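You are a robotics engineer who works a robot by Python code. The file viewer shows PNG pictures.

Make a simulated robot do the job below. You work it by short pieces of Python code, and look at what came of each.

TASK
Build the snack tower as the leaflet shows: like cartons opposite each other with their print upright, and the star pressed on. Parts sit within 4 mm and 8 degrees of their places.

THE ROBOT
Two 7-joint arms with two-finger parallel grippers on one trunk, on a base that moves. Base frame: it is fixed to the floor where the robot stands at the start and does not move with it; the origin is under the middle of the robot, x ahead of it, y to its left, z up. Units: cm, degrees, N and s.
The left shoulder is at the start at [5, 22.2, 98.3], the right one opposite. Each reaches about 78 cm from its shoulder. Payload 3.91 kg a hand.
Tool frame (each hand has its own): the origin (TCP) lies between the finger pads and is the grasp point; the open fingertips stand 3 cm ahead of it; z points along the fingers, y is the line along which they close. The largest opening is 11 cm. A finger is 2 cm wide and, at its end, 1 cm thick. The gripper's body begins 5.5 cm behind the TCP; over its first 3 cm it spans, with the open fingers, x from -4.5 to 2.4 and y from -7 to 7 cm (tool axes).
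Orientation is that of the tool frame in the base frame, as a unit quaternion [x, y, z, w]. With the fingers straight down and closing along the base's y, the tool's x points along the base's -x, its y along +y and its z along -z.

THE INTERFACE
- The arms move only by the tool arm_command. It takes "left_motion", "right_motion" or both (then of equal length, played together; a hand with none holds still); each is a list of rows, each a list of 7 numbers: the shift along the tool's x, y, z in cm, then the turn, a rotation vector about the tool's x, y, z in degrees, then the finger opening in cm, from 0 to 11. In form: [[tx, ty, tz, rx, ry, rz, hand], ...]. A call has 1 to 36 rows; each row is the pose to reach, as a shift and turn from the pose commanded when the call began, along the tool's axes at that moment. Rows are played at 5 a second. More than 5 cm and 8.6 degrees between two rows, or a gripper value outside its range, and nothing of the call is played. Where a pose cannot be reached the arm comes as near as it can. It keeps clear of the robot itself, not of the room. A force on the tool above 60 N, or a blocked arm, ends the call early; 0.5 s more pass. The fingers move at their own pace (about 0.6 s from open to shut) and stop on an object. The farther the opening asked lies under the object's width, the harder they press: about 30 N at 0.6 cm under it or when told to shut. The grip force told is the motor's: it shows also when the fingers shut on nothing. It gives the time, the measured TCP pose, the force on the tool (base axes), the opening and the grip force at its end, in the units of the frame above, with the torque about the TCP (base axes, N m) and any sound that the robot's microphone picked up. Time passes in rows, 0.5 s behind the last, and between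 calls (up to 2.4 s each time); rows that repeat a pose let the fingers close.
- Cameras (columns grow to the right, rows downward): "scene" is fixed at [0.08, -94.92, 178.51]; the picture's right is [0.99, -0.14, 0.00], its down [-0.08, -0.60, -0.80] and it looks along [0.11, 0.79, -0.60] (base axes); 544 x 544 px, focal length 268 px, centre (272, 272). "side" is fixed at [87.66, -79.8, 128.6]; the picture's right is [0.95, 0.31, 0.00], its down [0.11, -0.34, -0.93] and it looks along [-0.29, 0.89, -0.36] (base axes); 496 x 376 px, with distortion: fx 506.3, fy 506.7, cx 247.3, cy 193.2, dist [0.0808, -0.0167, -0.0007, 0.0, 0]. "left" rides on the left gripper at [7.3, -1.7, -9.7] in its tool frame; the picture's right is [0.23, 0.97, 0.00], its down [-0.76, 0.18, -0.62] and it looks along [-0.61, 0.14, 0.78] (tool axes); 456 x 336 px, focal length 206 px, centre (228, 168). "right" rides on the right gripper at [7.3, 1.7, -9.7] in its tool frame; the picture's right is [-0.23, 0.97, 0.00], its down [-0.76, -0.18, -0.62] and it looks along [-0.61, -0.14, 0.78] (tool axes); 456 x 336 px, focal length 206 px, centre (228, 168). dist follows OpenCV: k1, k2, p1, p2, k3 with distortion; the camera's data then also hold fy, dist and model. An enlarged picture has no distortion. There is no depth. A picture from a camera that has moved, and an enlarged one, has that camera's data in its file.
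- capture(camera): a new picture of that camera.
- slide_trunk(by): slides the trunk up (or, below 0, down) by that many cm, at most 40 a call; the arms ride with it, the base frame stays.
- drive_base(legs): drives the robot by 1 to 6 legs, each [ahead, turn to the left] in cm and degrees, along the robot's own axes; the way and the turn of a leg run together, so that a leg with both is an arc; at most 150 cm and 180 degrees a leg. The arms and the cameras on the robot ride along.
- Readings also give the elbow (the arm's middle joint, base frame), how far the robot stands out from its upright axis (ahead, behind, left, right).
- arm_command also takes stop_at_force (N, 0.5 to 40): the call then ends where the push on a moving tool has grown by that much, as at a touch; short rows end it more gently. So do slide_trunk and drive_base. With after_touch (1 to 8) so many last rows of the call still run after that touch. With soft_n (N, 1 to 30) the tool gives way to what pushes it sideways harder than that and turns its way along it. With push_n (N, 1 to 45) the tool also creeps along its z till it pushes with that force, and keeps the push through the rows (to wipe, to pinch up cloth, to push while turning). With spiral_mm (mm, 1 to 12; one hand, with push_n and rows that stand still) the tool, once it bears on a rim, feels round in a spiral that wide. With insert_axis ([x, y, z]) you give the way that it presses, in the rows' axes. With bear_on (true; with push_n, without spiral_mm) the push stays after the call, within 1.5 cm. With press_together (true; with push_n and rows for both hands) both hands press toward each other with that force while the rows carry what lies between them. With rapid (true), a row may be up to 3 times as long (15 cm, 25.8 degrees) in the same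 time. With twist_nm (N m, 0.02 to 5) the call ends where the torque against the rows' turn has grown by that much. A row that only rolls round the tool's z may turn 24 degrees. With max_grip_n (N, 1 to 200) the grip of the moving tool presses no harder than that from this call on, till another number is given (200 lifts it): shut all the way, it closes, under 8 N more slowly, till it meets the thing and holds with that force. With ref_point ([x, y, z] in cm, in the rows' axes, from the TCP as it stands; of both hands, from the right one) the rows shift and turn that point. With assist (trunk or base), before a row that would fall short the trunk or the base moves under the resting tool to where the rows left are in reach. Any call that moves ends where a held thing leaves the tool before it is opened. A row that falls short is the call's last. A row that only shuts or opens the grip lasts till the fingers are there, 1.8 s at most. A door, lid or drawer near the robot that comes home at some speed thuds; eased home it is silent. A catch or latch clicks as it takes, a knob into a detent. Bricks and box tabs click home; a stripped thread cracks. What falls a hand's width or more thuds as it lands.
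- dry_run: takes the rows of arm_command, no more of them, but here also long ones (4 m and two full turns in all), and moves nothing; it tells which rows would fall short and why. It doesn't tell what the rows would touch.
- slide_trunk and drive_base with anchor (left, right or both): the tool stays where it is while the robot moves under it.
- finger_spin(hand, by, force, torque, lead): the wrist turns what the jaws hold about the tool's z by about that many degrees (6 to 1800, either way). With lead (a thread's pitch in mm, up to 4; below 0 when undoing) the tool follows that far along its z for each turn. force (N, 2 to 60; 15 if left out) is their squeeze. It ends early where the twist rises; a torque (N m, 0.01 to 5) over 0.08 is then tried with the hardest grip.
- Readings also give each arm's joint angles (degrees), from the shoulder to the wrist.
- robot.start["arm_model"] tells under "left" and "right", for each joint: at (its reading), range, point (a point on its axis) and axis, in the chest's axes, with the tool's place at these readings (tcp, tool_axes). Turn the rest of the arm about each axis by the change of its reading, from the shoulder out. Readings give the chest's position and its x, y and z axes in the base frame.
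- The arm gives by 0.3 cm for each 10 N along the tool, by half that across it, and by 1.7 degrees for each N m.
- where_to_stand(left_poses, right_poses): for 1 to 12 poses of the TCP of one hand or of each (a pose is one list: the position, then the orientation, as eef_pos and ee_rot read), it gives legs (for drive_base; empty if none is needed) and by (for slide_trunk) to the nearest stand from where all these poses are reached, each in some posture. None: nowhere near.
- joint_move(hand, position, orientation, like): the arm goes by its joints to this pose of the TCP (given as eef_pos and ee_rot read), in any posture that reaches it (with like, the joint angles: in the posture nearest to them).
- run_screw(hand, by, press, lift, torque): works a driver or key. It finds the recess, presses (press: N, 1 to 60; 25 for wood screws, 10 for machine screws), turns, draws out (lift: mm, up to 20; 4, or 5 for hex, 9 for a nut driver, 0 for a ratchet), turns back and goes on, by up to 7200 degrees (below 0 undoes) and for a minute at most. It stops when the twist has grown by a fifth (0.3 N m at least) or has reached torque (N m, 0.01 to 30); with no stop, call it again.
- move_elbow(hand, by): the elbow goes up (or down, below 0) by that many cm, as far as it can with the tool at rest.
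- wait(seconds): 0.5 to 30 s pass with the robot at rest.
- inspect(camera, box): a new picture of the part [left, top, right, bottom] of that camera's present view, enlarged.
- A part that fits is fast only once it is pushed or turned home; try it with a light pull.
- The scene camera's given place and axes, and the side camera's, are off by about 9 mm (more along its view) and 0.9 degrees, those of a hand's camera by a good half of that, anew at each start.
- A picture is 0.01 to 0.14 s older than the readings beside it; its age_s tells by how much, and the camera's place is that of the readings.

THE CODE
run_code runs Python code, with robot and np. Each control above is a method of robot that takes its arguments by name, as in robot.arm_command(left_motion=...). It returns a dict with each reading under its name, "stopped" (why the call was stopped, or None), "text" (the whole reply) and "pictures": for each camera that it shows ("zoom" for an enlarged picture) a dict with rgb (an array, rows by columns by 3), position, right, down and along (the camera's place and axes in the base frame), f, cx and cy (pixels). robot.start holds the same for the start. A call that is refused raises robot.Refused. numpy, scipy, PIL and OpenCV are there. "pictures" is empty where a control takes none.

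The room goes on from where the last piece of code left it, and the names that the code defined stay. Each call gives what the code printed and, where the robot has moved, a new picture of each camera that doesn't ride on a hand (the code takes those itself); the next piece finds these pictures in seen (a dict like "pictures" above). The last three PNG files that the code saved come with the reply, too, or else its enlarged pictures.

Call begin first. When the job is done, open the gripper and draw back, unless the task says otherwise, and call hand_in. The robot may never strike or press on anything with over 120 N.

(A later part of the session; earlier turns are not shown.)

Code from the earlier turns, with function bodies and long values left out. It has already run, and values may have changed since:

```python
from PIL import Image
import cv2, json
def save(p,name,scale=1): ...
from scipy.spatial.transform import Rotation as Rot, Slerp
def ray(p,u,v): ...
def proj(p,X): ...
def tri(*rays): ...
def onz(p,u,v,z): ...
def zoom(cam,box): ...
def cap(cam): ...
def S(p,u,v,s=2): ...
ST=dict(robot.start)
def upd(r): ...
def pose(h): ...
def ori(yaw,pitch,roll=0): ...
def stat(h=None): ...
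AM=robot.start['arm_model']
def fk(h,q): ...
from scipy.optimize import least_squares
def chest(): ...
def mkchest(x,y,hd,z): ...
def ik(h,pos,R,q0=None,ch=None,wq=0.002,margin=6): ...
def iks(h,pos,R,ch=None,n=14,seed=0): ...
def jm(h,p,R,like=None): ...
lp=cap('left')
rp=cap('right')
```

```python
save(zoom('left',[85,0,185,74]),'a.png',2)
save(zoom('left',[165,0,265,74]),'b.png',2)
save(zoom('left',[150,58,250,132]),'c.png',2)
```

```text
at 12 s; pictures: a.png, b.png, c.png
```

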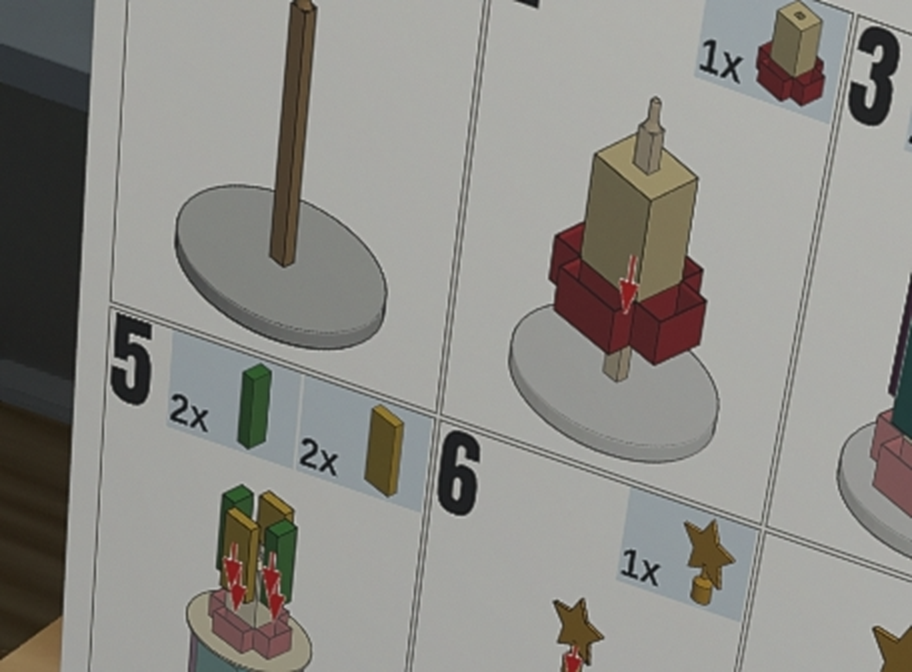

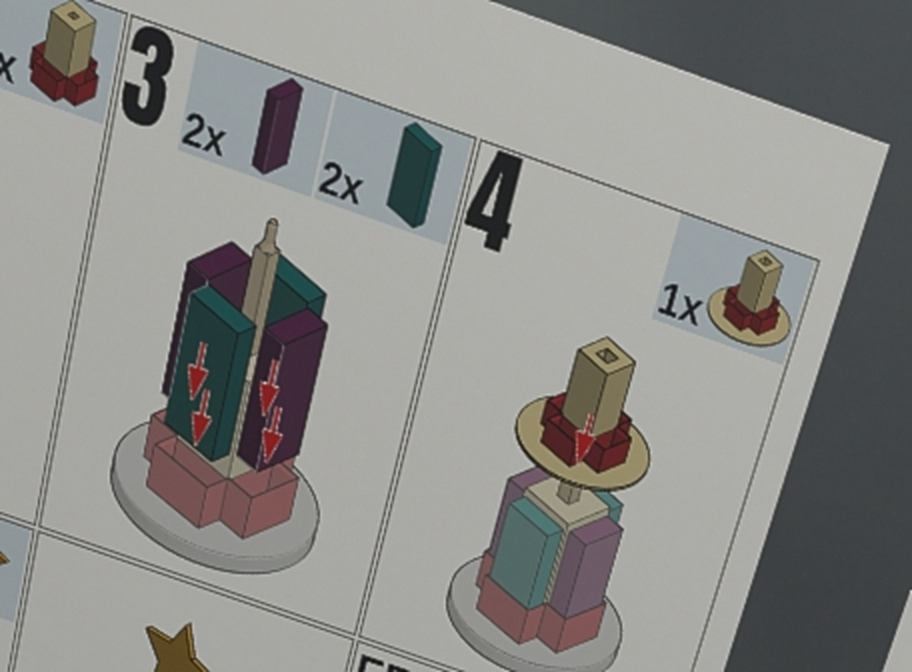

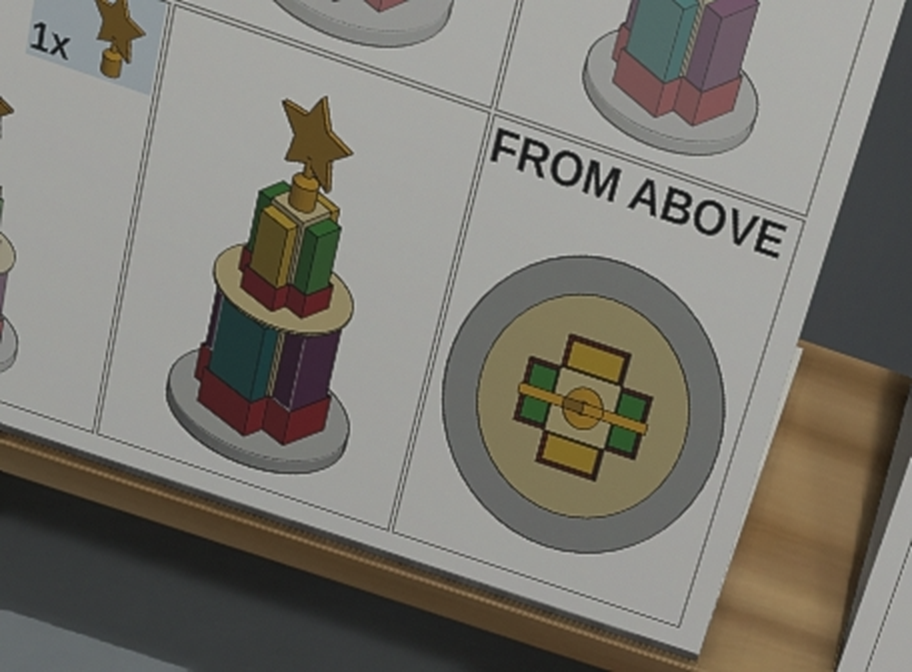

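```python
import time, pickle
def rows_to(h,way,w=None,step=3.0,dang=6.0,ease=True):
    "way: list of (pos,R[,w]) in base frame"
    p0,R0=pose(h); rows=[]; pp,Rp=p0,R0
    if w is None: w=WID[h]
    for wp in way:
        p1,R1=np.array(wp[0],float),wp[1]
        if R1 is None: R1=Rp
        ww=wp[2] if len(wp)>2 else w
        ang=np.degrees((Rp.inv()*R1).magnitude())
        n=max(1,int(np.ceil(max(np.linalg.norm(p1-pp)/step,ang/dang))))
        sl=Slerp([0,1],Rot.concatenate([Rp,R1]))
        for i in range(1,n+1):
            s=i/n; p=pp+(p1-pp)*s; R=sl(s)
            rows.append([*map(float,R0.inv().apply(p-p0)),*map(float,np.degrees((R0.inv()*R).as_rotvec())),float(ww)])
        pp,Rp=p1,R1
    return rows
WID={'left':11.0,'right':11.0}
def dry(h,way,**k):
    rows=rows_to(h,way,step=12,dang=25)
    r=robot.dry_run(**{h+'_motion':rows}); return r['text']
def go(h,p,R=None,w=None,step=3.0,dang=6.0,hold=0,quiet=False,**kw):
    return path(h,[(p,R)],w,step,dang,hold,quiet,**kw)
def path(h,way,w=None,step=3.0,dang=6.0,hold=0,quiet=False,**kw):
    if w is not None: WID[h]=w
    rows=rows_to(h,way,None,step,dang)
    rows+= [rows[-1]]*hold
    assert len(rows)<=36,len(rows)
    r=upd(robot.arm_command(**{h+'_motion':rows},**kw))
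    p,R=pose(h); pe=p-np.array(way[-1][0]); 
    ae=np.degrees((R*way[-1][1].inv()).as_rotvec()) if way[-1][1] is not None else None
    if not quiet or r['stopped'] or np.linalg.norm(pe)>0.5:
        print(h,'at',p,'err',pe,ae,'F',ST[h+'_ft_force'],'w',ST[h+'_width'],'g',ST[h+'_gripper_force'],'J',ST[h+'_joint angles'],'stop:',r['stopped'])
        extra=[l for l in r['text'].split('\n') if not l.startswith(('time','left_','right_','trunk travel','robot x','stands out','chest '))]
        if extra: print(extra)
    return r
SIZE={'left':(456,336),'right':(456,336),'side':(496,376),'scene':(544,544)}
def hires(cam,k=3,box=None):
    "stitch enlarged tiles into one pinhole picture"
    W,H=SIZE[cam]; tw,th=W/k,H/k
    if box is None: box=[0,0,W,H]
    tiles=[]
    y=box[1]
    while y<box[3]-0.5:
        x=box[0]
        while x<box[2]-0.5:
            x0=min(x,W-tw); y0=min(y,H-th)
            tiles.append(robot.inspect(camera=cam,box=[int(round(x0)),int(round(y0)),int(round(x0+tw)),int(round(y0+th))])['pictures']['zoom'])
            x+=tw
        y+=th
    f=tiles[0]['f']
    x0=min(-t['cx']*f/t['f'] for t in tiles); y0=min(-t['cy']*f/t['f'] for t in tiles)
    x1=max((t['rgb'].shape[1]-t['cx'])*f/t['f'] for t in tiles); y1=max((t['rgb'].shape[0]-t['cy'])*f/t['f'] for t in tiles)
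    out=np.zeros((int(round(y1-y0)),int(round(x1-x0)),3),np.uint8)
    for t in tiles:
        s=f/t['f']; tx=-t['cx']*s-x0; ty=-t['cy']*s-y0
        M=np.array([[s,0,tx+0.5*(s-1)],[0,s,ty+0.5*(s-1)]])
        im=cv2.warpAffine(np.asarray(t['rgb']).astype(np.uint8),M,out.shape[1::-1],flags=cv2.INTER_LINEAR,borderMode=cv2.BORDER_REPLICATE)
        a,b=int(round(tx)),int(round(ty)); hh,ww=int(round(t['rgb'].shape[0]*s)),int(round(t['rgb'].shape[1]*s))
        out[b:b+hh,a:a+ww]=im[b:b+hh,a:a+ww]
    p=dict(tiles[0]); p.update(rgb=out,cx=-x0,cy=-y0,cam=cam)
    if cam in('left','right'): p['tcp']=pose(cam)
    p['tiles']=[(t['f'],t['cx'],t['cy'],tuple(t['position'])) for t in tiles]
    return p
t=time.time(); p=hires('right',3,[0,0,456,224]); print(time.time()-t,p['rgb'].shape,p['f'],p['cx'],p['cy'],p['tiles']); save(p,'a.png')
```

```text
2.9144182205200195 (672, 1368, 3) 616.6 684.0 504.0 [(616.6, 684.0, 504.0, (np.float64(48.38), np.float64(-19.57), np.float64(128.83))), (616.6, 228.0, 504.0, (np.float64(48.38), np.float64(-19.57), np.float64(128.83))), (616.6, -228.0, 504.0, (np.float64(48.38), np.float64(-19.57), np.float64(128.83))), (616.6, 684.0, 168.0, (np.float64(48.38), np.float64(-19.57), np.float64(128.83))), (616.6, 228.0, 168.0, (np.float64(48.38), np.float64(-19.57), np.float64(128.83))), (616.6, -228.0, 168.0, (np.float64(48.38), np.float64(-19.57), np.float64(128.83)))]
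at 12 s; pictures: a.png
```

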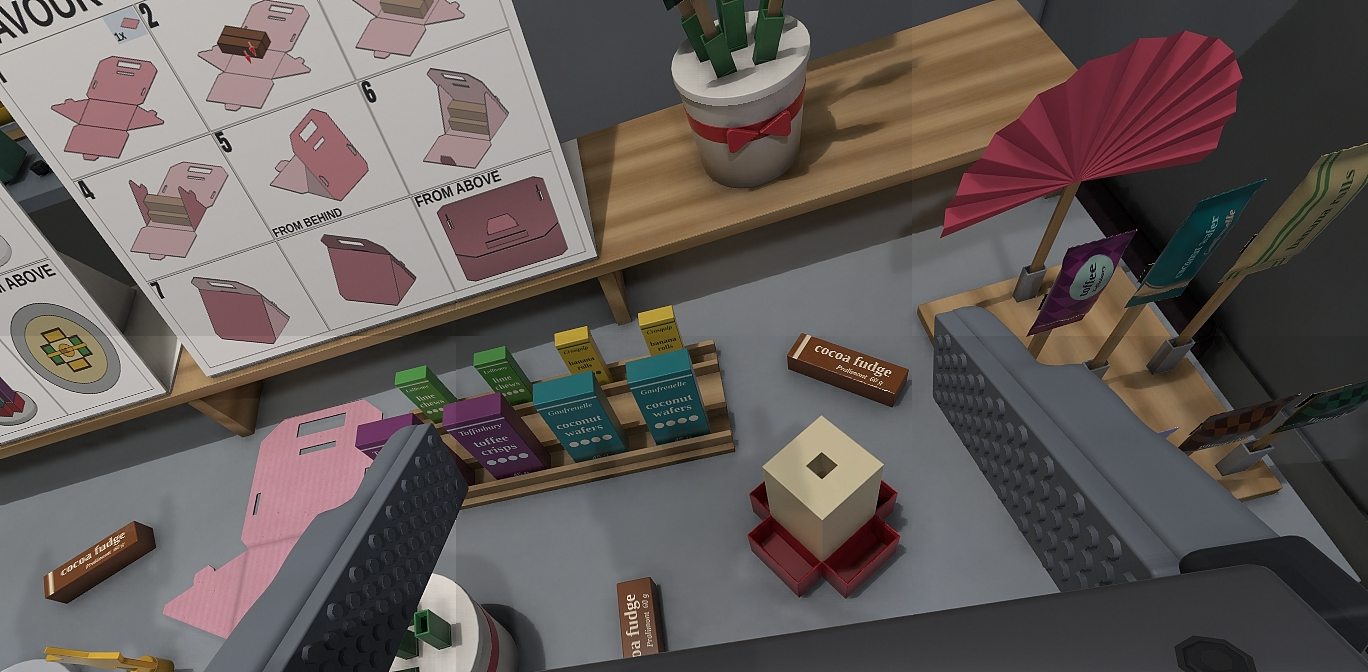

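```python
VIEWS={}
def view(h,name,k=3,box=(0,0,456,224)):
    p=hires(h,k,list(box)); p['base']=tuple(ST['robot x, y, heading']); p['J']=list(ST[h+'_joint angles']); VIEWS[name]=p; return p
view('right','r0'); view('left','l0')
plan=[([58,-12,112],ori(15,35,0)),([58,-10,112],ori(15,35,-45)),([60,-14,112],ori(15,30,45)),([60,-25,110],ori(40,25,0)),([60,-5,112],ori(-15,35,0)),([60,-12,110],ori(10,5,0))]
print(dry('right',plan))
q=ST['right_joint angles']
for p,R in plan:
    q,e,pts=ik('right',p,R,q); print(q.round(0),round(e,2),pts[3].round(0),pts[5].round(0))
```

```text
right hand would fall short: row 15 (row 15: joint 5 at its end (1 is at the shoulder); short by 0.9 cm and 5.0 degrees; another posture of the arm reaches the last pose; with assist the robot looks for a place from which the rows are in reach)
[ 108.   40.  -89.  101. -116.   62.   54.] 0.0 [ 28. -40. 118.] [ 43. -16. 123.]
[ 113.   37.  -96.  100. -115.   60.   13.] 0.0 [ 28. -39. 120.] [ 43. -14. 123.]
[  98.   43.  -80.   99. -124.   61.   94.] 0.0 [ 28. -41. 114.] [ 44. -18. 122.]
[ 77.  58. -56.  88. -82.  49. -16.] 0.0 [ 22. -46. 107.] [ 47. -36. 118.]
[  97.   12.  -75.   81. -141.   97.   74.] 0.0 [ 34. -26. 114.] [ 45.  -1. 123.]
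[ 115.   39. -112.  108. -158.   53.   96.] 2.37 [ 27. -39. 120.] [ 42. -15. 115.]
at 12 s; pictures: scene, side, 042_zoom.png, 043_zoom.png, 044_zoom.png
```

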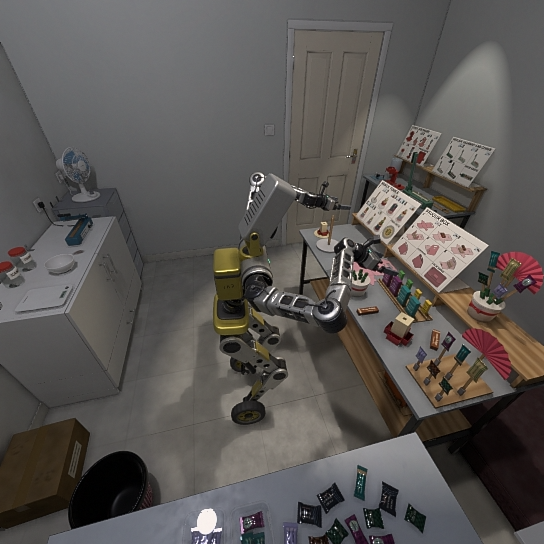

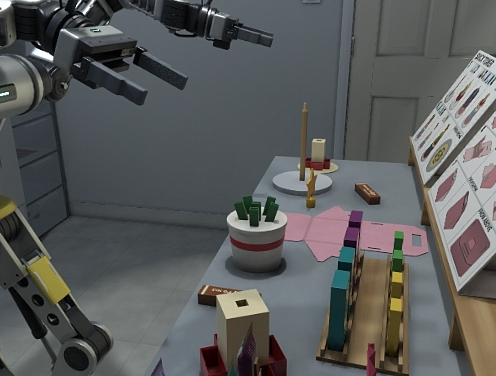

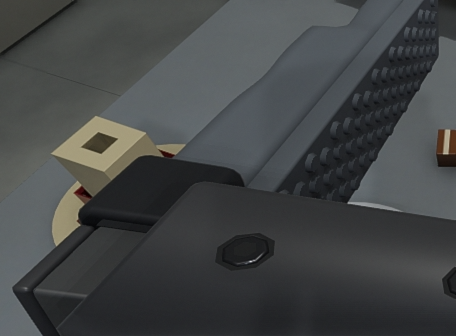

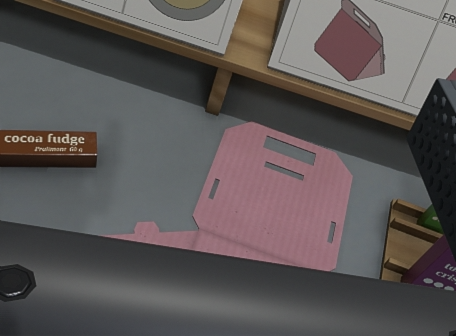

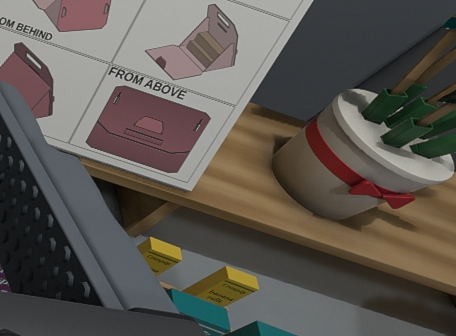

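```python
plan=[([58,-12,112],ori(15,35,0)),([58,-10,112],ori(15,35,-50)),([60,-14,112],ori(15,30,50)),([60,-25,110],ori(40,25,0)),([60,-5,112],ori(-15,35,0)),([62,-16,110],ori(20,12,0)),([60,-18,108],ori(10,45,0))]
for i,(p,R) in enumerate(plan):
    go('right',p,R,hold=2); view('right','r%d'%(i+1))
def mosaic(names,fn,cols=2,s=0.5):
    ims=[cv2.resize(VIEWS[n]['rgb'],None,fx=s,fy=s,interpolation=cv2.INTER_AREA) for n in names]
    while len(ims)%cols: ims.append(ims[0]*0)
    Image.fromarray(np.vstack([np.hstack(ims[i:i+cols]) for i in range(0,len(ims),cols)])).save(fn)
mosaic(['r%d'%i for i in range(8)],'a.png')
```

```text
right at [ 57.91 -11.82 111.92] err [-0.09  0.18 -0.08] [-0.016 -0.148 -0.249] F [-0.2, 0.2, 0.7] w 11.02 g 0.0 J [108.6, 40.2, -90.6, 100.8, -116.7, 62.0, 55.0] stop: None
["right joints allow a turn about the tool's z of: [160.0, -240.0]"]
right at [ 58.12  -9.97 112.09] err [0.12 0.03 0.09] [-0.188 -0.22  -0.004] F [0.5, -0.2, 0.2] w 11.02 g 0.1 J [113.9, 36.8, -97.5, 99.4, -114.9, 58.6, 8.5] stop: None
["right joints allow a turn about the tool's z of: [210.0, -190.0]"]
right at [ 60.1  -14.08 111.91] err [ 0.1  -0.08 -0.09] [0.52  0.003 0.179] F [0.2, -0.2, 1.0] w 11.02 g 0.1 J [99.3, 43.1, -81.1, 99.3, -123.2, 59.9, 99.9] stop: None
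["right joints allow a turn about the tool's z of: [110.0, -300.0]"]
right at [ 59.98 -25.09 110.07] err [-0.02 -0.09  0.07] [-0.256  0.03   0.19 ] F [-0.5, -0.4, 0.4] w 11.02 g 0.1 J [91.2, 61.0, -77.0, 88.5, -72.5, 41.1, -18.8] stop: None
["right joints allow a turn about the tool's z of: [230.0, -150.0]"]
right at [ 60.15  -5.05 112.08] err [ 0.15 -0.05  0.08] [ 0.125 -0.162 -0.207] F [0.5, -0.1, -0.8] w 11.02 g 0.1 J [107.9, 12.9, -90.8, 81.2, -127.8, 88.5, 82.1] stop: None
["right joints allow a turn about the tool's z of: [110.0, -260.0]"]
right at [ 61.85 -15.81 109.97] err [-0.15  0.19 -0.03] [-0.104  0.008  0.059] F [-0.6, 0.6, -1.1] w 11.02 g 0.1 J [98.0, 50.4, -93.5, 102.9, -150.8, 35.0, 69.4] stop: None
["right joints allow a turn about the tool's z of: [190.0, -270.0]"]
right at [ 59.99 -18.02 107.92] err [-0.01 -0.02 -0.08] [ 0.015  0.16  -0.177] F [0.4, 0.5, 0.1] w 11.02 g 0.1 J [113.4, 42.2, -102.1, 92.7, -103.9, 59.6, 47.2] stop: None
["right joints allow a turn about the tool's z of: [130.0, -220.0]"]
at 29 s; pictures: scene, side, a.png
```

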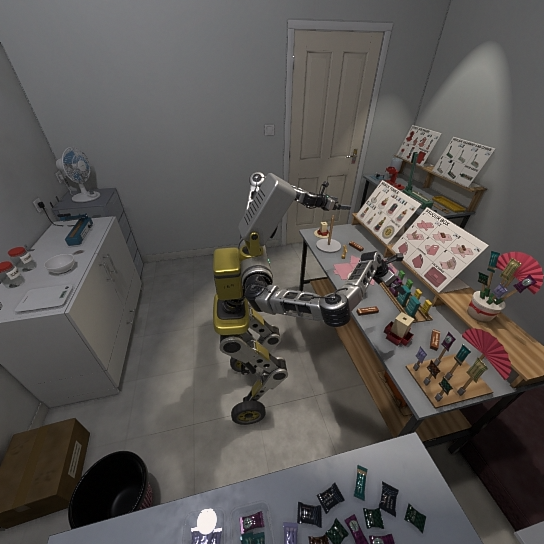

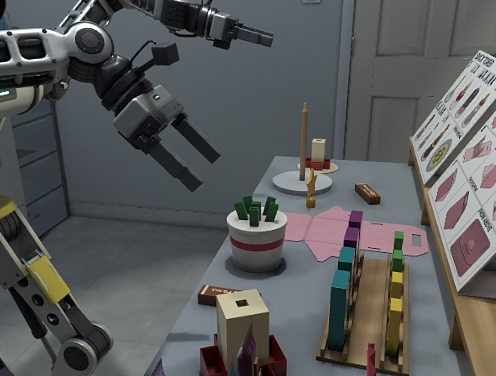

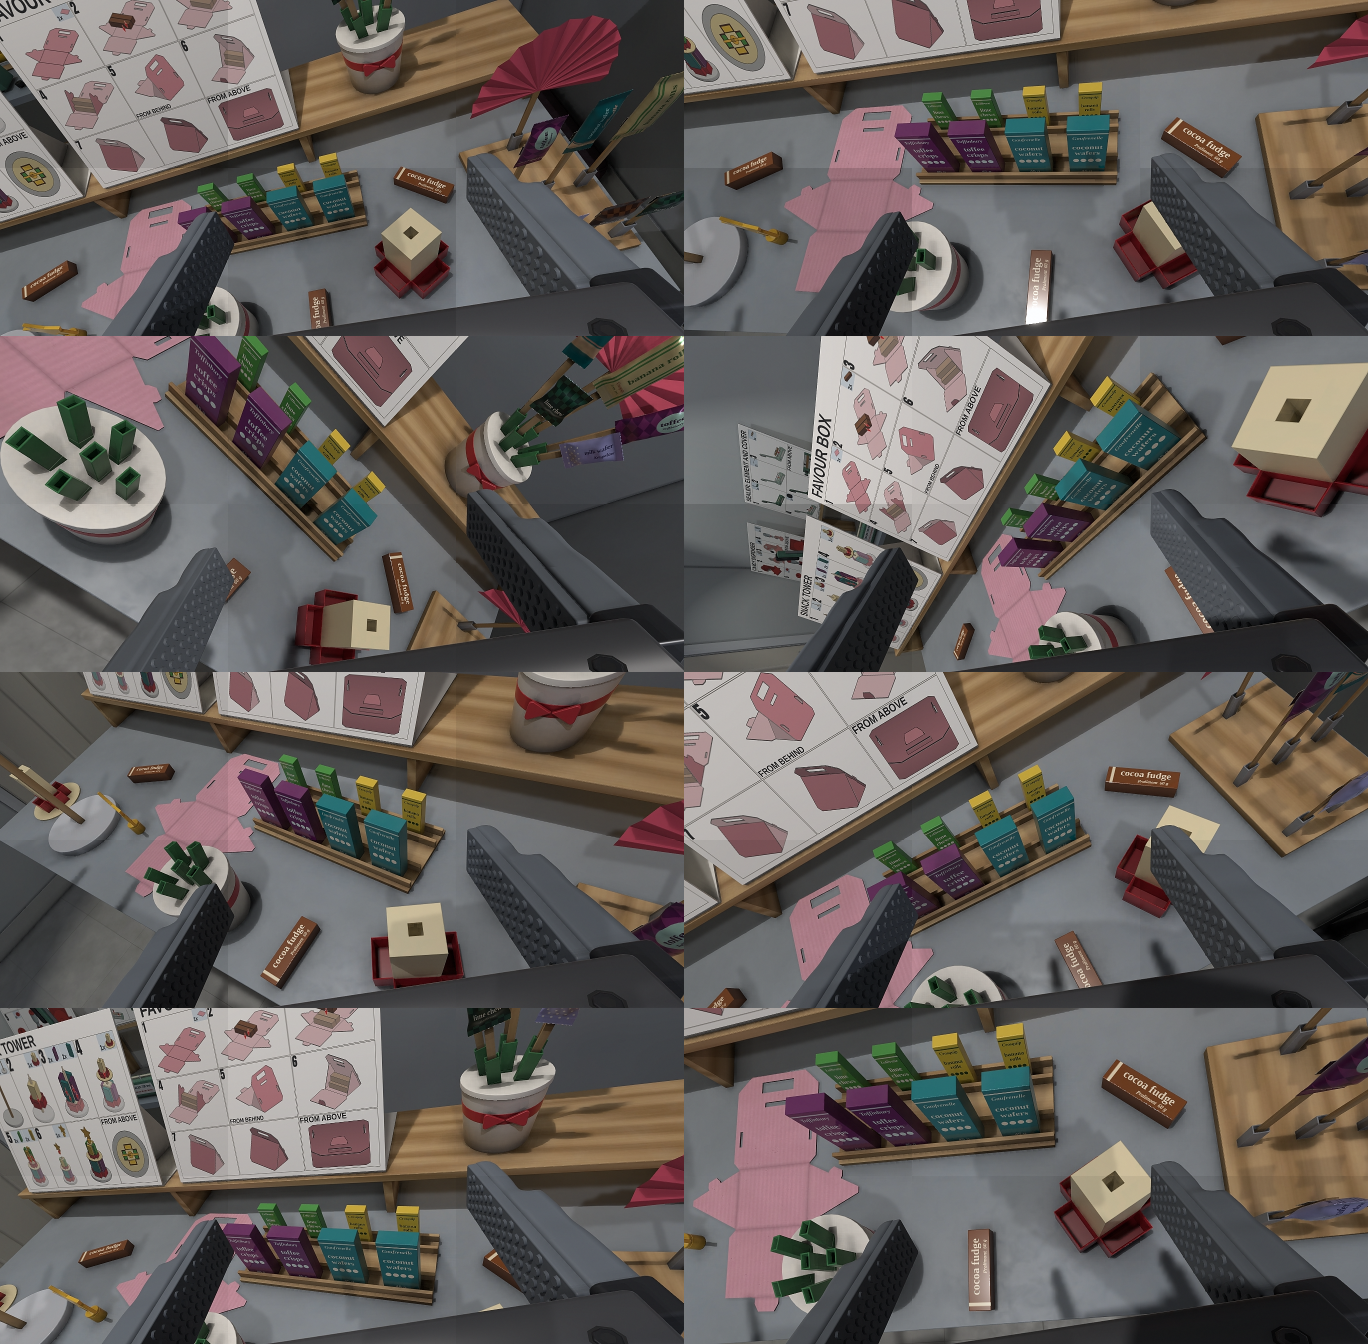

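```python
go('right',[54,-24,118],ori(0,30))
planL=[([58,15,112],ori(-15,35,0)),([58,14,112],ori(-15,35,50)),([60,16,112],ori(-15,30,-50)),([60,26,110],ori(-40,25,0)),([60,8,112],ori(15,35,0)),([62,18,110],ori(-15,15,0)),([60,20,110],ori(-10,45,0)),([56,36,118],ori(30,35,0))]
print(dry('left',planL))
q=ST['left_joint angles']
for p,R in planL:
    q,e,pts=ik('left',p,R,q); print(q.round(0),round(e,2),pts[3].round(0),pts[5].round(0))
```

```text
right at [ 54.01 -24.21 118.07] err [ 0.01 -0.21  0.07] [-0.099  0.155 -0.057] F [-0.1, -0.4, 0.4] w 11.02 g 0.1 J [125.3, 56.3, -99.3, 109.9, -114.5, 67.6, 59.6] stop: None
["right joints allow a turn about the tool's z of: [120.0, -240.0]"]
left hand would fall short: row 15, 16 (row 15: joint 1, 2 at its end (1 is at the shoulder); short by 4.6 cm and 14.0 degrees; another posture of the arm reaches the last pose; with assist the robot looks for a place from which the rows are in reach)
[ -46.  141.   55.  102. -103.   41.   59.] 0.0 [ 23.  40. 126.] [ 43.  19. 123.]
[ -49.  141.   60.  101. -106.   44.   10.] 0.0 [ 24.  40. 125.] [ 43.  18. 123.]
[ -60.  135.   71.  100. -115.   46.  107.] 0.0 [ 25.  42. 121.] [ 44.  20. 122.]
[ -37.  136.   21.   88. -158.  -24.   97.] 0.0 [ 20.  42. 127.] [ 47.  37. 118.]
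[ -60.  141.   75.  106. -122.   65.   85.] 8.36 [ 26.  40. 122.] [ 41.  14. 122.]
[ -60.  133.   59.  103. -153.   33.   89.] 0.0 [ 24.  43. 120.] [ 44.  23. 115.]
[-59. 137.  71.  92. -97.  56.  43.] 0.0 [ 25.  41. 122.] [ 47.  22. 123.]
[ -46.  127.   66.   96. -115.   79.   70.] 0.0 [ 20.  45. 123.] [ 43.  28. 129.]
at 30 s; pictures: scene, side
```

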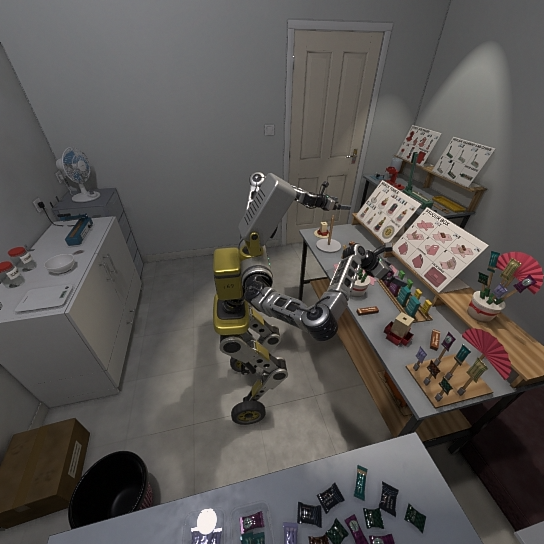

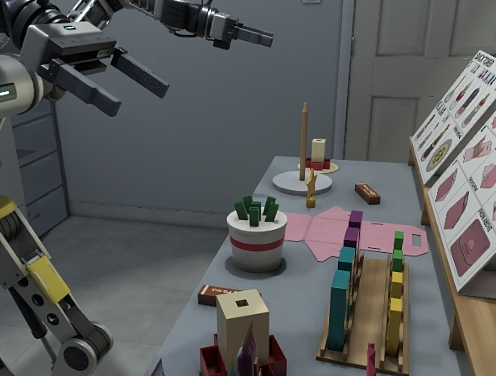

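```python
p,R=[52,20,122],ori(-10,35,0)
q,e,pts=ik('left',p,R,[108,40,-90,100,-116,62,55]); print(q.round(0),e,pts[3])
q0=np.array(ST['left_joint angles'])
c,C=chest()
for s in np.linspace(0,1,9):
    P,Rm,pts=fk('left',q0+(q-q0)*s); print((P+c).round(0),(pts[3]+c).round(0))
```

```text
[ 120.   52.  -83.  105. -103.   75.   47.] 0.0003568811786468162 [ 22.21   44.427 120.555]
[ 54.  34. 120.] [ 12.  44. 130.]
[ 50.  45. 122.] [  6.  47. 126.]
[ 47.  51. 120.] [  3.  50. 121.]
[ 46.  52. 116.] [  3.  52. 116.]
[ 48.  49. 113.] [  6.  52. 112.]
[ 51.  43. 113.] [ 11.  52. 110.]
[ 53.  35. 115.] [ 16.  50. 111.]
[ 53.  27. 118.] [ 20.  48. 115.]
[ 52.  20. 122.] [ 22.  44. 121.]
at 30 s; pictures: none, as the robot has not moved
```

```python
p,R=[50,32,122],ori(0,30,0)
q,e,pts=ik('left',p,R,[100,55,-70,105,-115,70,50]); print(q.round(0),e,pts[3])
try: jm('left',p,R,q)
except robot.Refused as ex: print(ex)
```

```text
[ 107.   68.  -66.  110. -110.   80.   41.] 0.00023363151624933033 [ 17.268  49.097 114.881]
it found no way there; nothing moved
at 30 s; pictures: scene, side
```

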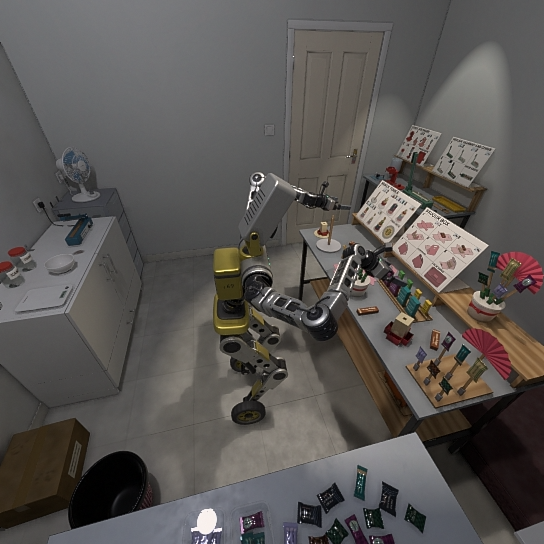

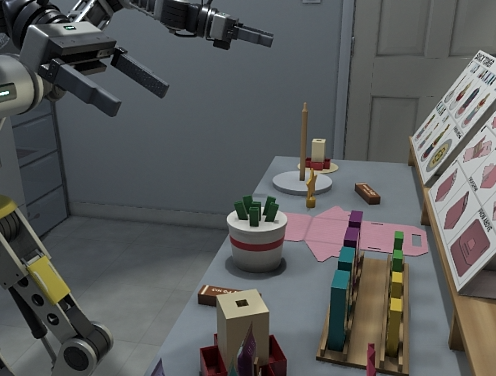

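```python
def jpath(h,q,n=11):
    q0=np.array(ST[h+'_joint angles']); c,C=chest()
    return np.array([C@fk(h,q0+(np.array(q)-q0)*s)[0]+c for s in np.linspace(0,1,n)])
for p,R,l in [([52,36,112],ori(10,25),[70,55,-45,110,-135,75,45]),([50,40,113],ori(15,25),[60,55,-30,110,-135,75,45]),([50,34,112],ori(10,30),[60,55,-30,110,-135,75,45])]:
    q,e,pts=ik('left',p,R,l); P=jpath('left',q); print(q.round(0),round(e,2),pts[3].round(0),P[:,2].min(),P[:,1].max(),P[:,0].max())
```

```text
[  66.   71.  -42.  119. -135.   74.   51.] 0.0 [ 16.  50. 107.] 111.34428065251353 50.240830546762695 54.052017266726914
[  54.   74.  -26.  119. -135.   77.   48.] 0.0 [ 14.  51. 106.] 112.86180025240273 49.503061947054675 54.052017266726914
[  60.   64.  -29.  122. -134.   87.   47.] 0.0 [ 18.  49. 105.] 111.15618510296014 49.28863588363327 54.052017266726914
at 30 s; pictures: none, as the robot has not moved
```

```python
p,R=[50,40,113],ori(15,25)
q,e,pts=ik('left',p,R,[60,55,-30,110,-135,75,45])
try: jm('left',p,R,q)
except robot.Refused as ex: print(ex)
print(dry('left',planL))
```

```text
left p [ 49.97  40.1  112.93] q [ 0.836  0.11   0.533 -0.07 ] F [-0.5, -1.4, 0.0] w 11.01 g 0.0 J [-3.8, 116.1, 11.2, 119.1, -126.1, 47.5, 75.5] elb [7.67, 48.81, 123.73]
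base [-0.09, -0.2, -0.0] chest [-0.05, 0.08, 110.22] out [57.2, 29.3, 56.1, 52.4] stopped None t 31.4
left hand would fall short: row 16, 17 (row 16: joint 1, 2 at its end (1 is at the shoulder); short by 4.6 cm and 14.0 degrees; another posture of the arm reaches the last pose; with assist the robot looks for a place from which the rows are in reach)
at 31 s; pictures: scene, side
```

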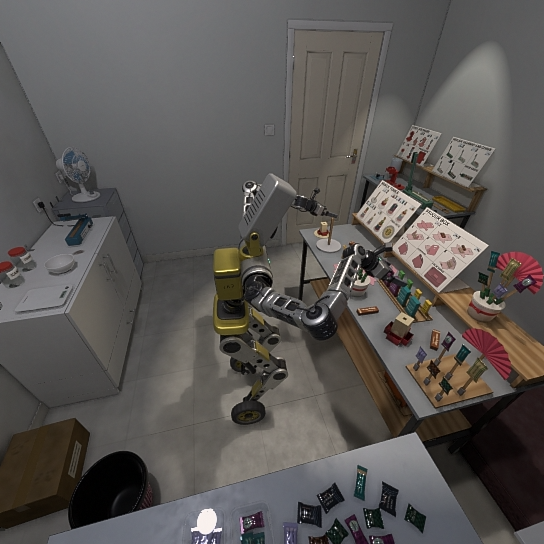

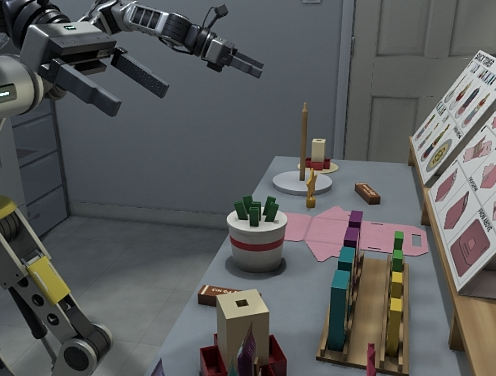

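```python
planL=[([58,15,112],ori(-15,35,0)),([58,14,112],ori(-15,35,50)),([60,16,112],ori(-15,30,-50)),([60,26,110],ori(-40,25,0)),([62,18,110],ori(-15,15,0)),([60,20,110],ori(-10,45,0)),([60,28,114],ori(15,35,0)),([56,38,118],ori(40,35,0))]
print(dry('left',planL))
for i,(p,R) in enumerate(planL):
    go('left',p,R,hold=2,quiet=True); view('left','l%d'%(i+1))
mosaic(['l%d'%i for i in range(1,9)],'a.png')
```

```text
every row is in reach
at 49 s; pictures: scene, side, a.png
```

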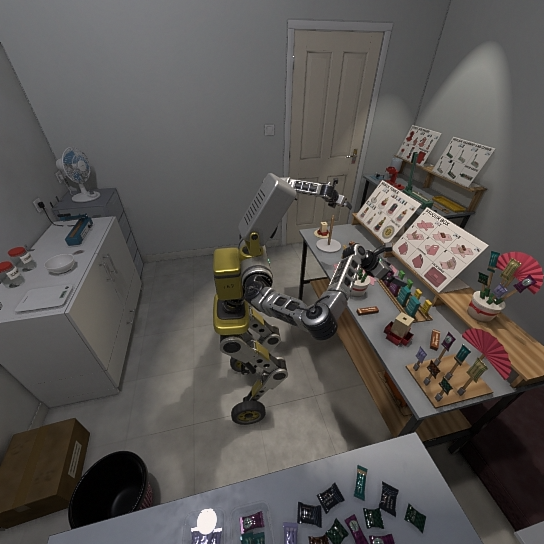

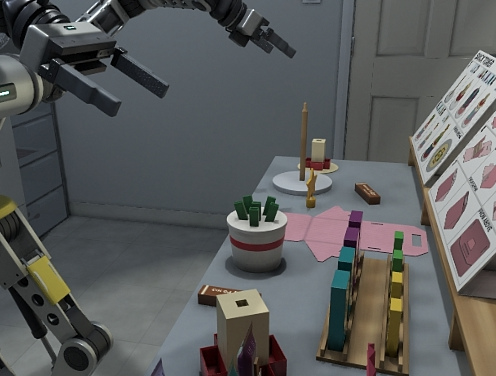

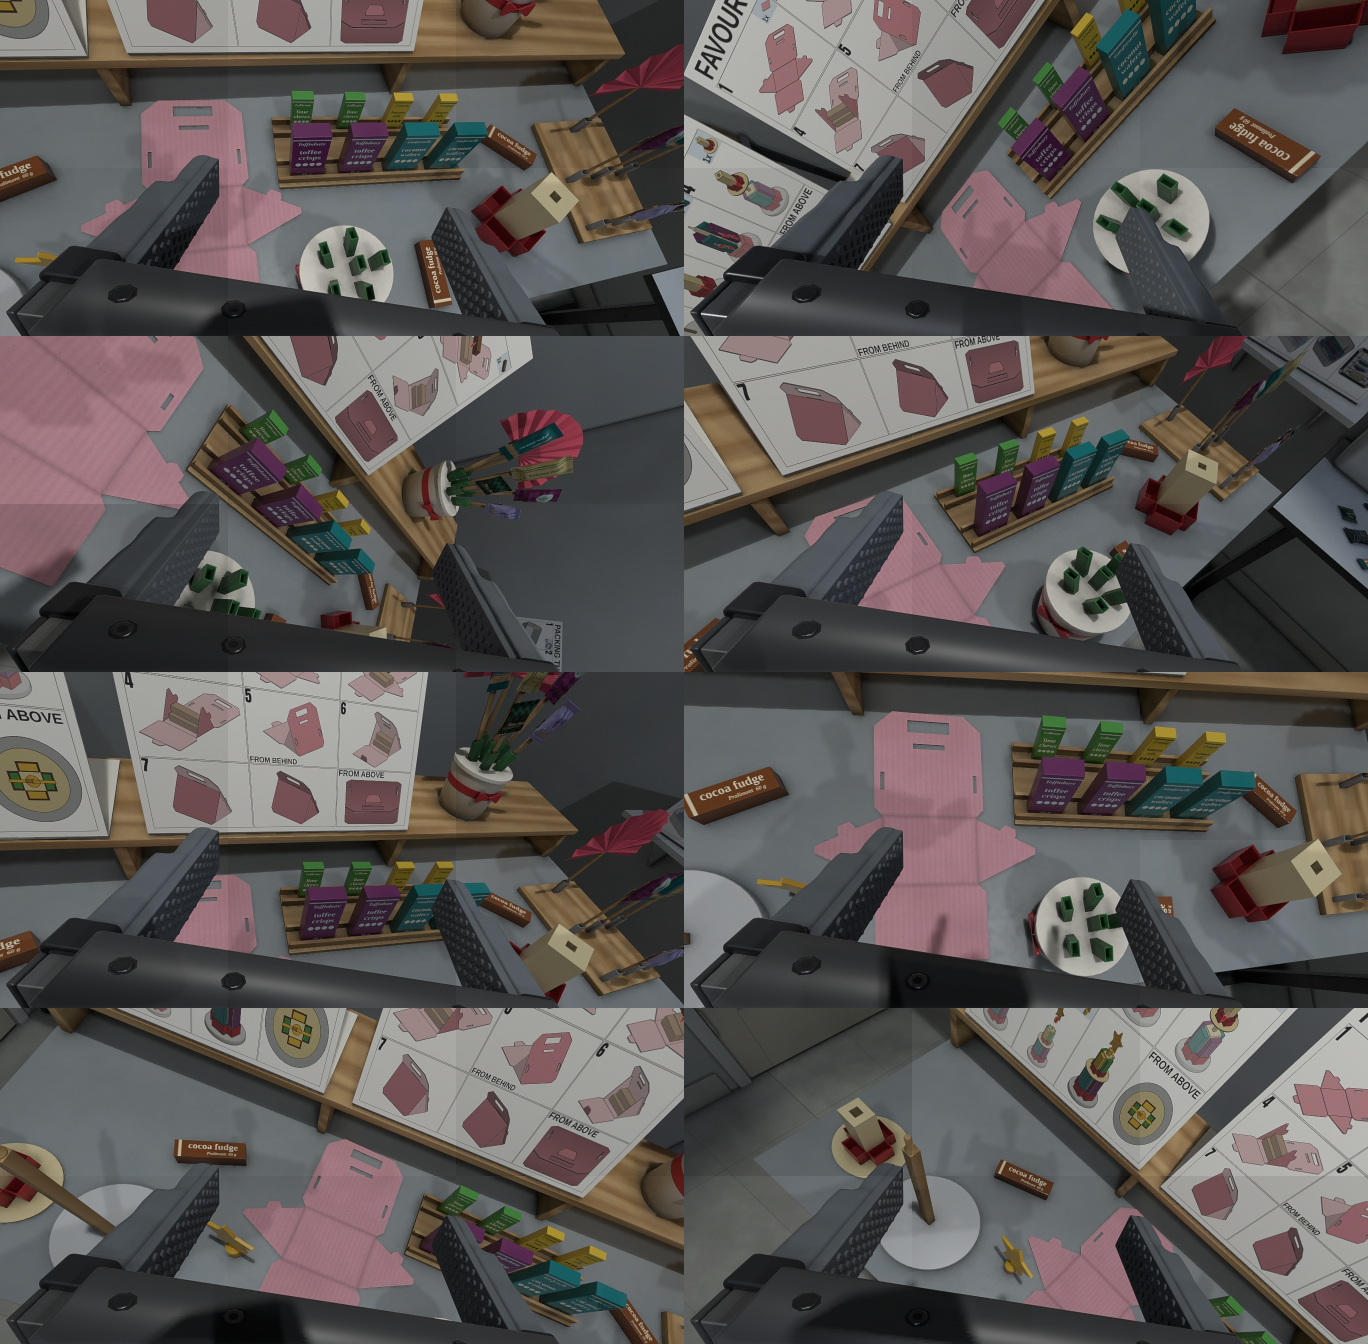

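```python
from scipy.sparse import lil_matrix
import itertools
def camRT(p):
    M=np.stack([p['right'],p['down'],p['along']],1); U,_,Vt=np.linalg.svd(M)
    return U@Vt, np.array(p['position'],float)
MASK={}
m=np.full((672,1368),255,np.uint8)
cv2.fillPoly(m,[np.array([[0,600],[120,490],[400,295],[450,300],[450,400],[380,530],[870,590],[860,400],[920,400],[1100,640],[1368,672],[0,672]])],0); MASK['left']=m
m=np.full((672,1368),255,np.uint8)
cv2.fillPoly(m,[np.array([[180,672],[300,500],[410,410],[450,420],[480,480],[430,600],[700,640],[1040,580],[925,400],[925,295],[990,295],[1200,510],[1300,520],[1368,570],[1368,672]])],0); MASK['right']=m
sift=cv2.SIFT_create(nfeatures=5000,contrastThreshold=0.02)
FE={}
def feats(n):
    if n not in FE:
        p=VIEWS[n]; g=cv2.cvtColor(p['rgb'],cv2.COLOR_RGB2GRAY)
        mk=MASK.get(p['cam']); 
        if mk is not None and mk.shape!=g.shape: mk=None
        k,d=sift.detectAndCompute(g,mk); d=np.sqrt(d/(d.sum(1,keepdims=True)+1e-6))
        FE[n]=(np.array([x.pt for x in k])+0.25,d.astype(np.float32))
    return FE[n]
def rays_of(p,uv):
    R,t=camRT(p); d=np.c_[(uv[:,0]-p['cx'])/p['f'],(uv[:,1]-p['cy'])/p['f'],np.ones(len(uv))]@R.T
    return t,d/np.linalg.norm(d,axis=1,keepdims=True)
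def match(a,b,tol=2.0,pa=None,pb=None):
    ka,da=feats(a); kb,db=feats(b); pa=pa or VIEWS[a]; pb=pb or VIEWS[b]
    ms=cv2.BFMatcher().knnMatch(da,db,k=2)
    I=np.array([(m.queryIdx,m.trainIdx) for m,n in ms if m.distance<0.75*n.distance])
    if len(I)<10: return I[:0]
    oa,ra=rays_of(pa,ka[I[:,0]]); ob,rb=rays_of(pb,kb[I[:,1]])
    n=np.cross(ra,rb); d=np.abs(n@(ob-oa))/(np.linalg.norm(n,axis=1)+1e-9)
    I=I[d<tol]
    if len(I)<15: return I[:0]
    na=(ka[I[:,0]]-[pa['cx'],pa['cy']])/pa['f']; nb=(kb[I[:,1]]-[pb['cx'],pb['cy']])/pb['f']
    E,inl=cv2.findEssentialMat(na,nb,np.eye(3),cv2.RANSAC,0.999,1.2/616)
    return I[inl.ravel()>0]
names=['r%d'%i for i in range(8)]+['l%d'%i for i in range(9)]
t=time.time(); PM={}
for a,b in itertools.combinations(names,2): PM[a,b]=match(a,b)
print(time.time()-t,sum(len(v) for v in PM.values()))
def tracks(PM):
    par={}
    def fnd(x):
        while par.setdefault(x,x)!=x: par[x]=par[par[x]]; x=par[x]
        return x
    for (a,b),I in PM.items():
        for i,j in I: par[fnd((a,i))]=fnd((b,j))
    T={}
    for x in list(par): T.setdefault(fnd(x),[]).append(x)
    return [t for t in T.values() if len(t)>=3 and len({n for n,_ in t})==len(t)]
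TR=tracks(PM); print(len(TR),np.bincount([len(t) for t in TR]))
```

```text
27.39104676246643 8592
1008 [  0   0   0 482 254 125  64  34  22  12  10   4   0   1]
at 49 s; pictures: none, as the robot has not moved
```

```python
import scipy.sparse as sp, scipy.sparse.linalg as spl
def BA(names,obs,X0,sig_t=0.05,sig_r=0.06,iters=15,HE0=None,verbose=True):
    "obs: array of (view idx, point idx, u, v)"
    cams=sorted({VIEWS[n]['cam'] for n in names}); nc=len(cams); nv=len(names)
    ci=np.array([cams.index(VIEWS[n]['cam']) for n in names])
    RT=[camRT(VIEWS[n]) for n in names]; R0=np.array([r for r,_ in RT]); t0=np.array([t for _,t in RT])
    F=np.array([VIEWS[n]['f'] for n in names]); Cc=np.array([[VIEWS[n]['cx'],VIEWS[n]['cy']] for n in names])
    vi=obs[:,0].astype(int); pi=obs[:,1].astype(int); uv=obs[:,2:4]
    he=np.zeros((nc,6)); dv=np.zeros((nv,6)); X=X0.copy()
    def res(he,dv,X):
        d=he[ci]+dv
        R=R0@Rot.from_rotvec(np.radians(d[:,3:])).as_matrix(); t=t0+np.einsum('nij,nj->ni',R0,d[:,:3])
        q=np.einsum('nji,nj->ni',R[vi],X[pi]-t[vi])
        return q[:,:2]/q[:,2:]*F[vi,None]+Cc[vi]-uv
    N=6*nc+6*nv+3*len(X); no=len(obs)
    pw=np.r_[np.tile([1/0.6]*3+[1/0.7]*3,nc),np.tile([1/sig_t]*3+[1/sig_r]*3,nv),np.full(3*len(X),0)]
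    for it in range(iters):
        r=res(he,dv,X); e=np.linalg.norm(r,axis=1); c=max(0.6,8*0.6**it); w=1/np.sqrt(1+(e/c)**2)/0.7
        rows=[];cols=[];vals=[]; ridx=np.arange(2*no).reshape(no,2)
        for k in range(6):
            d=dv.copy(); d[:,k]+=1e-4; J=(res(he,d,X)-r)/1e-4*w[:,None]
            for col in (6*ci[vi]+k,6*nc+6*vi+k):
                rows.append(ridx.ravel()); cols.append(np.repeat(col,2)); vals.append(J.ravel())
        for k in range(3):
            d=X.copy(); d[:,k]+=1e-4; J=(res(he,dv,d)-r)/1e-4*w[:,None]
            rows.append(ridx.ravel()); cols.append(np.repeat(6*nc+6*nv+3*pi+k,2)); vals.append(J.ravel())
        J=sp.csr_matrix((np.concatenate(vals),(np.concatenate(rows),np.concatenate(cols))),shape=(2*no,N))
        x=np.r_[he.ravel(),dv.ravel(),X.ravel()]
        H=(J.T@J+sp.diags(pw**2+1e-3)).tocsc(); g=J.T@(r*w[:,None]).ravel()+pw**2*x
        k=6*nc+6*nv
        A=H[:k,:k].toarray(); B=H[:k,k:]; D=H[k:,k:]
        Db=np.zeros((len(X),3,3)); Dc=D.tocoo(); Db[Dc.row//3,Dc.row%3,Dc.col%3]=Dc.data
        Di=sp.bsr_matrix((np.linalg.inv(Db),np.arange(len(X)),np.arange(len(X)+1))).tocsr()
        Sx=A-(B@Di@B.T).toarray(); dx=np.linalg.solve(Sx,-(g[:k]-B@(Di@g[k:]))); dX=Di@(-g[k:]-B.T@dx)
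        he=he+dx[:6*nc].reshape(nc,6); dv=dv+dx[6*nc:].reshape(nv,6); X=X+dX.reshape(-1,3)
    e=np.linalg.norm(res(he,dv,X),axis=1)
    sd=np.sqrt(np.diag(np.linalg.inv(Sx)))[:6*nc].reshape(nc,6)
    if verbose:
        print('median px',np.median(e),'frac<1.5',(e<1.5).mean())
        for c,h,s in zip(cams,he,sd): print(c,h,'sd',s)
        print('view dev rms',np.sqrt((dv**2).mean(0)))
    return dict(zip(cams,he)),dict(zip(names,dv)),X,e
def mkobs(names,TR,tol=1.5):
    obs=[];X0=[]
    for t in TR:
        rs=[]
        for n,i in t:
            o,d=rays_of(VIEWS[n],feats(n)[0][i:i+1]); rs.append((o,d[0]))
        X,er=tri(*rs)
        D=np.array([d for _,d in rs]); 
        if max(er)>tol or (D@D.T).min()>np.cos(np.radians(6)) or min((X-o)@d for o,d in rs)<10 or np.linalg.norm(X-rs[0][0])>120: continue
        for n,i in t: obs.append([names.index(n),len(X0),*feats(n)[0][i]])
        X0.append(X)
    return np.array(obs),np.array(X0)
obs,X0=mkobs(names,TR); print(len(obs),len(X0))
HE,DV,XP,e=BA(names,obs,X0)
for n in names: print(n,DV[n])
```

```text
3420 827
median px 0.2363859838009758 frac<1.5 0.9280701754385965
left [ 0.207  0.385 -0.733 -0.02   0.532  0.223] sd [0.04  0.04  0.058 0.039 0.04  0.054]
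right [ 0.048  0.086  0.712 -0.078  0.457  0.032] sd [0.048 0.046 0.061 0.046 0.046 0.055]
view dev rms [0.043 0.03  0.047 0.035 0.041 0.048]
r0 [ 0.038  0.046 -0.029 -0.051  0.021 -0.108]
r1 [-0.045  0.019 -0.012 -0.045 -0.041  0.035]
r2 [ 0.026 -0.019 -0.007  0.018  0.03  -0.009]
r3 [-0.011 -0.011  0.005  0.006 -0.03   0.029]
r4 [-0.022 -0.052 -0.01   0.076  0.017  0.028]
r5 [-0.015 -0.019  0.032  0.027  0.043  0.07 ]
r6 [-0.032  0.042 -0.016 -0.017 -0.051  0.034]
r7 [ 0.06  -0.006  0.043 -0.014  0.015 -0.079]
l0 [ 0.04   0.038  0.083 -0.047 -0.026  0.019]
l1 [ 0.017  0.029  0.03  -0.012  0.089  0.022]
l2 [-0.01   0.003 -0.086 -0.04  -0.061 -0.026]
l3 [-0.036  0.008 -0.044  0.014  0.011 -0.059]
l4 [-0.045  0.024 -0.058  0.046  0.01  -0.015]
l5 [ 0.108 -0.06   0.103  0.037  0.001 -0.002]
l6 [-0.063 -0.002  0.007 -0.021 -0.074  0.078]
l7 [ 0.007 -0.012  0.008  0.004  0.017 -0.022]
l8 [-0.015 -0.026 -0.049  0.019  0.037  0.006]
at 49 s; pictures: none, as the robot has not moved
```

```python
def cor(p,cam=None,dv=None):
    cam=cam or p.get('cam'); q=dict(p); R,t=camRT(p); d=HE[cam]+(0 if dv is None else dv)
    R2=R@Rot.from_rotvec(np.radians(d[3:])).as_matrix()
    q.update(position=t+R@d[:3],right=R2[:,0],down=R2[:,1],along=R2[:,2],cam=cam); return q
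CV={n:cor(VIEWS[n],dv=DV[n]) for n in names}
def crop(p,X,half,size=450):
    "pinhole crop round the projection of X; half in cm"
    c=proj(p,X); z=(np.array(X)-p['position'])@p['along']; hp=half*p['f']/z; s=size/(2*hp)
    x0,y0=c[0]-hp,c[1]-hp
    M=np.array([[s,0,-x0*s+0.5*(s-1)],[0,s,-y0*s+0.5*(s-1)]])
    q=dict(p); q.update(rgb=cv2.warpAffine(np.asarray(p['rgb']).astype(np.uint8),M,(size,size),flags=cv2.INTER_CUBIC),f=p['f']*s,cx=(p['cx']-x0)*s,cy=(p['cy']-y0)*s); return q
def draw(p,segs=(),pts=(),col=(0,255,0),gam=0.75):
    im=(255*(np.asarray(p['rgb'])/255.)**gam).astype(np.uint8).copy()
    for a,b in segs:
        if min((np.array(a)-p['position'])@p['along'],(np.array(b)-p['position'])@p['along'])<1: continue
        A,B=proj(p,a)-0.5,proj(p,b)-0.5
        cv2.line(im,tuple(int(x*16) for x in A),tuple(int(x*16) for x in B),col,1,cv2.LINE_AA,4)
    for a in pts:
        A=proj(p,a)-0.5; cv2.circle(im,tuple(int(x*16) for x in A),40,(255,0,0),1,cv2.LINE_AA,4)
    return im
def sheet(ims,fn,cols=3):
    ims=[i if isinstance(i,np.ndarray) else draw(i) for i in ims]
    H=max(i.shape[0] for i in ims); W=max(i.shape[1] for i in ims)
    ims=[np.pad(i,((0,H-i.shape[0]),(0,W-i.shape[1]),(0,0))) for i in ims]
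    while len(ims)%cols: ims.append(ims[0]*0)
    Image.fromarray(np.vstack([np.hstack(ims[i:i+cols]) for i in range(0,len(ims),cols)])).save(fn)
X,_=tri(ray(CV['r0'],822,465),ray(CV['r4'],830,515),ray(CV['r3'],1220,150)); print(X,_)
cs=[crop(CV[n],X-[0,0,5],9,500) for n in ['r0','r2','r3','r4','r7','l6']]
sheet(cs,'a.png')
```

```text
[ 68.845 -23.677  90.039] [0.06, 0.01, 0.05]
at 49 s; pictures: a.png
```

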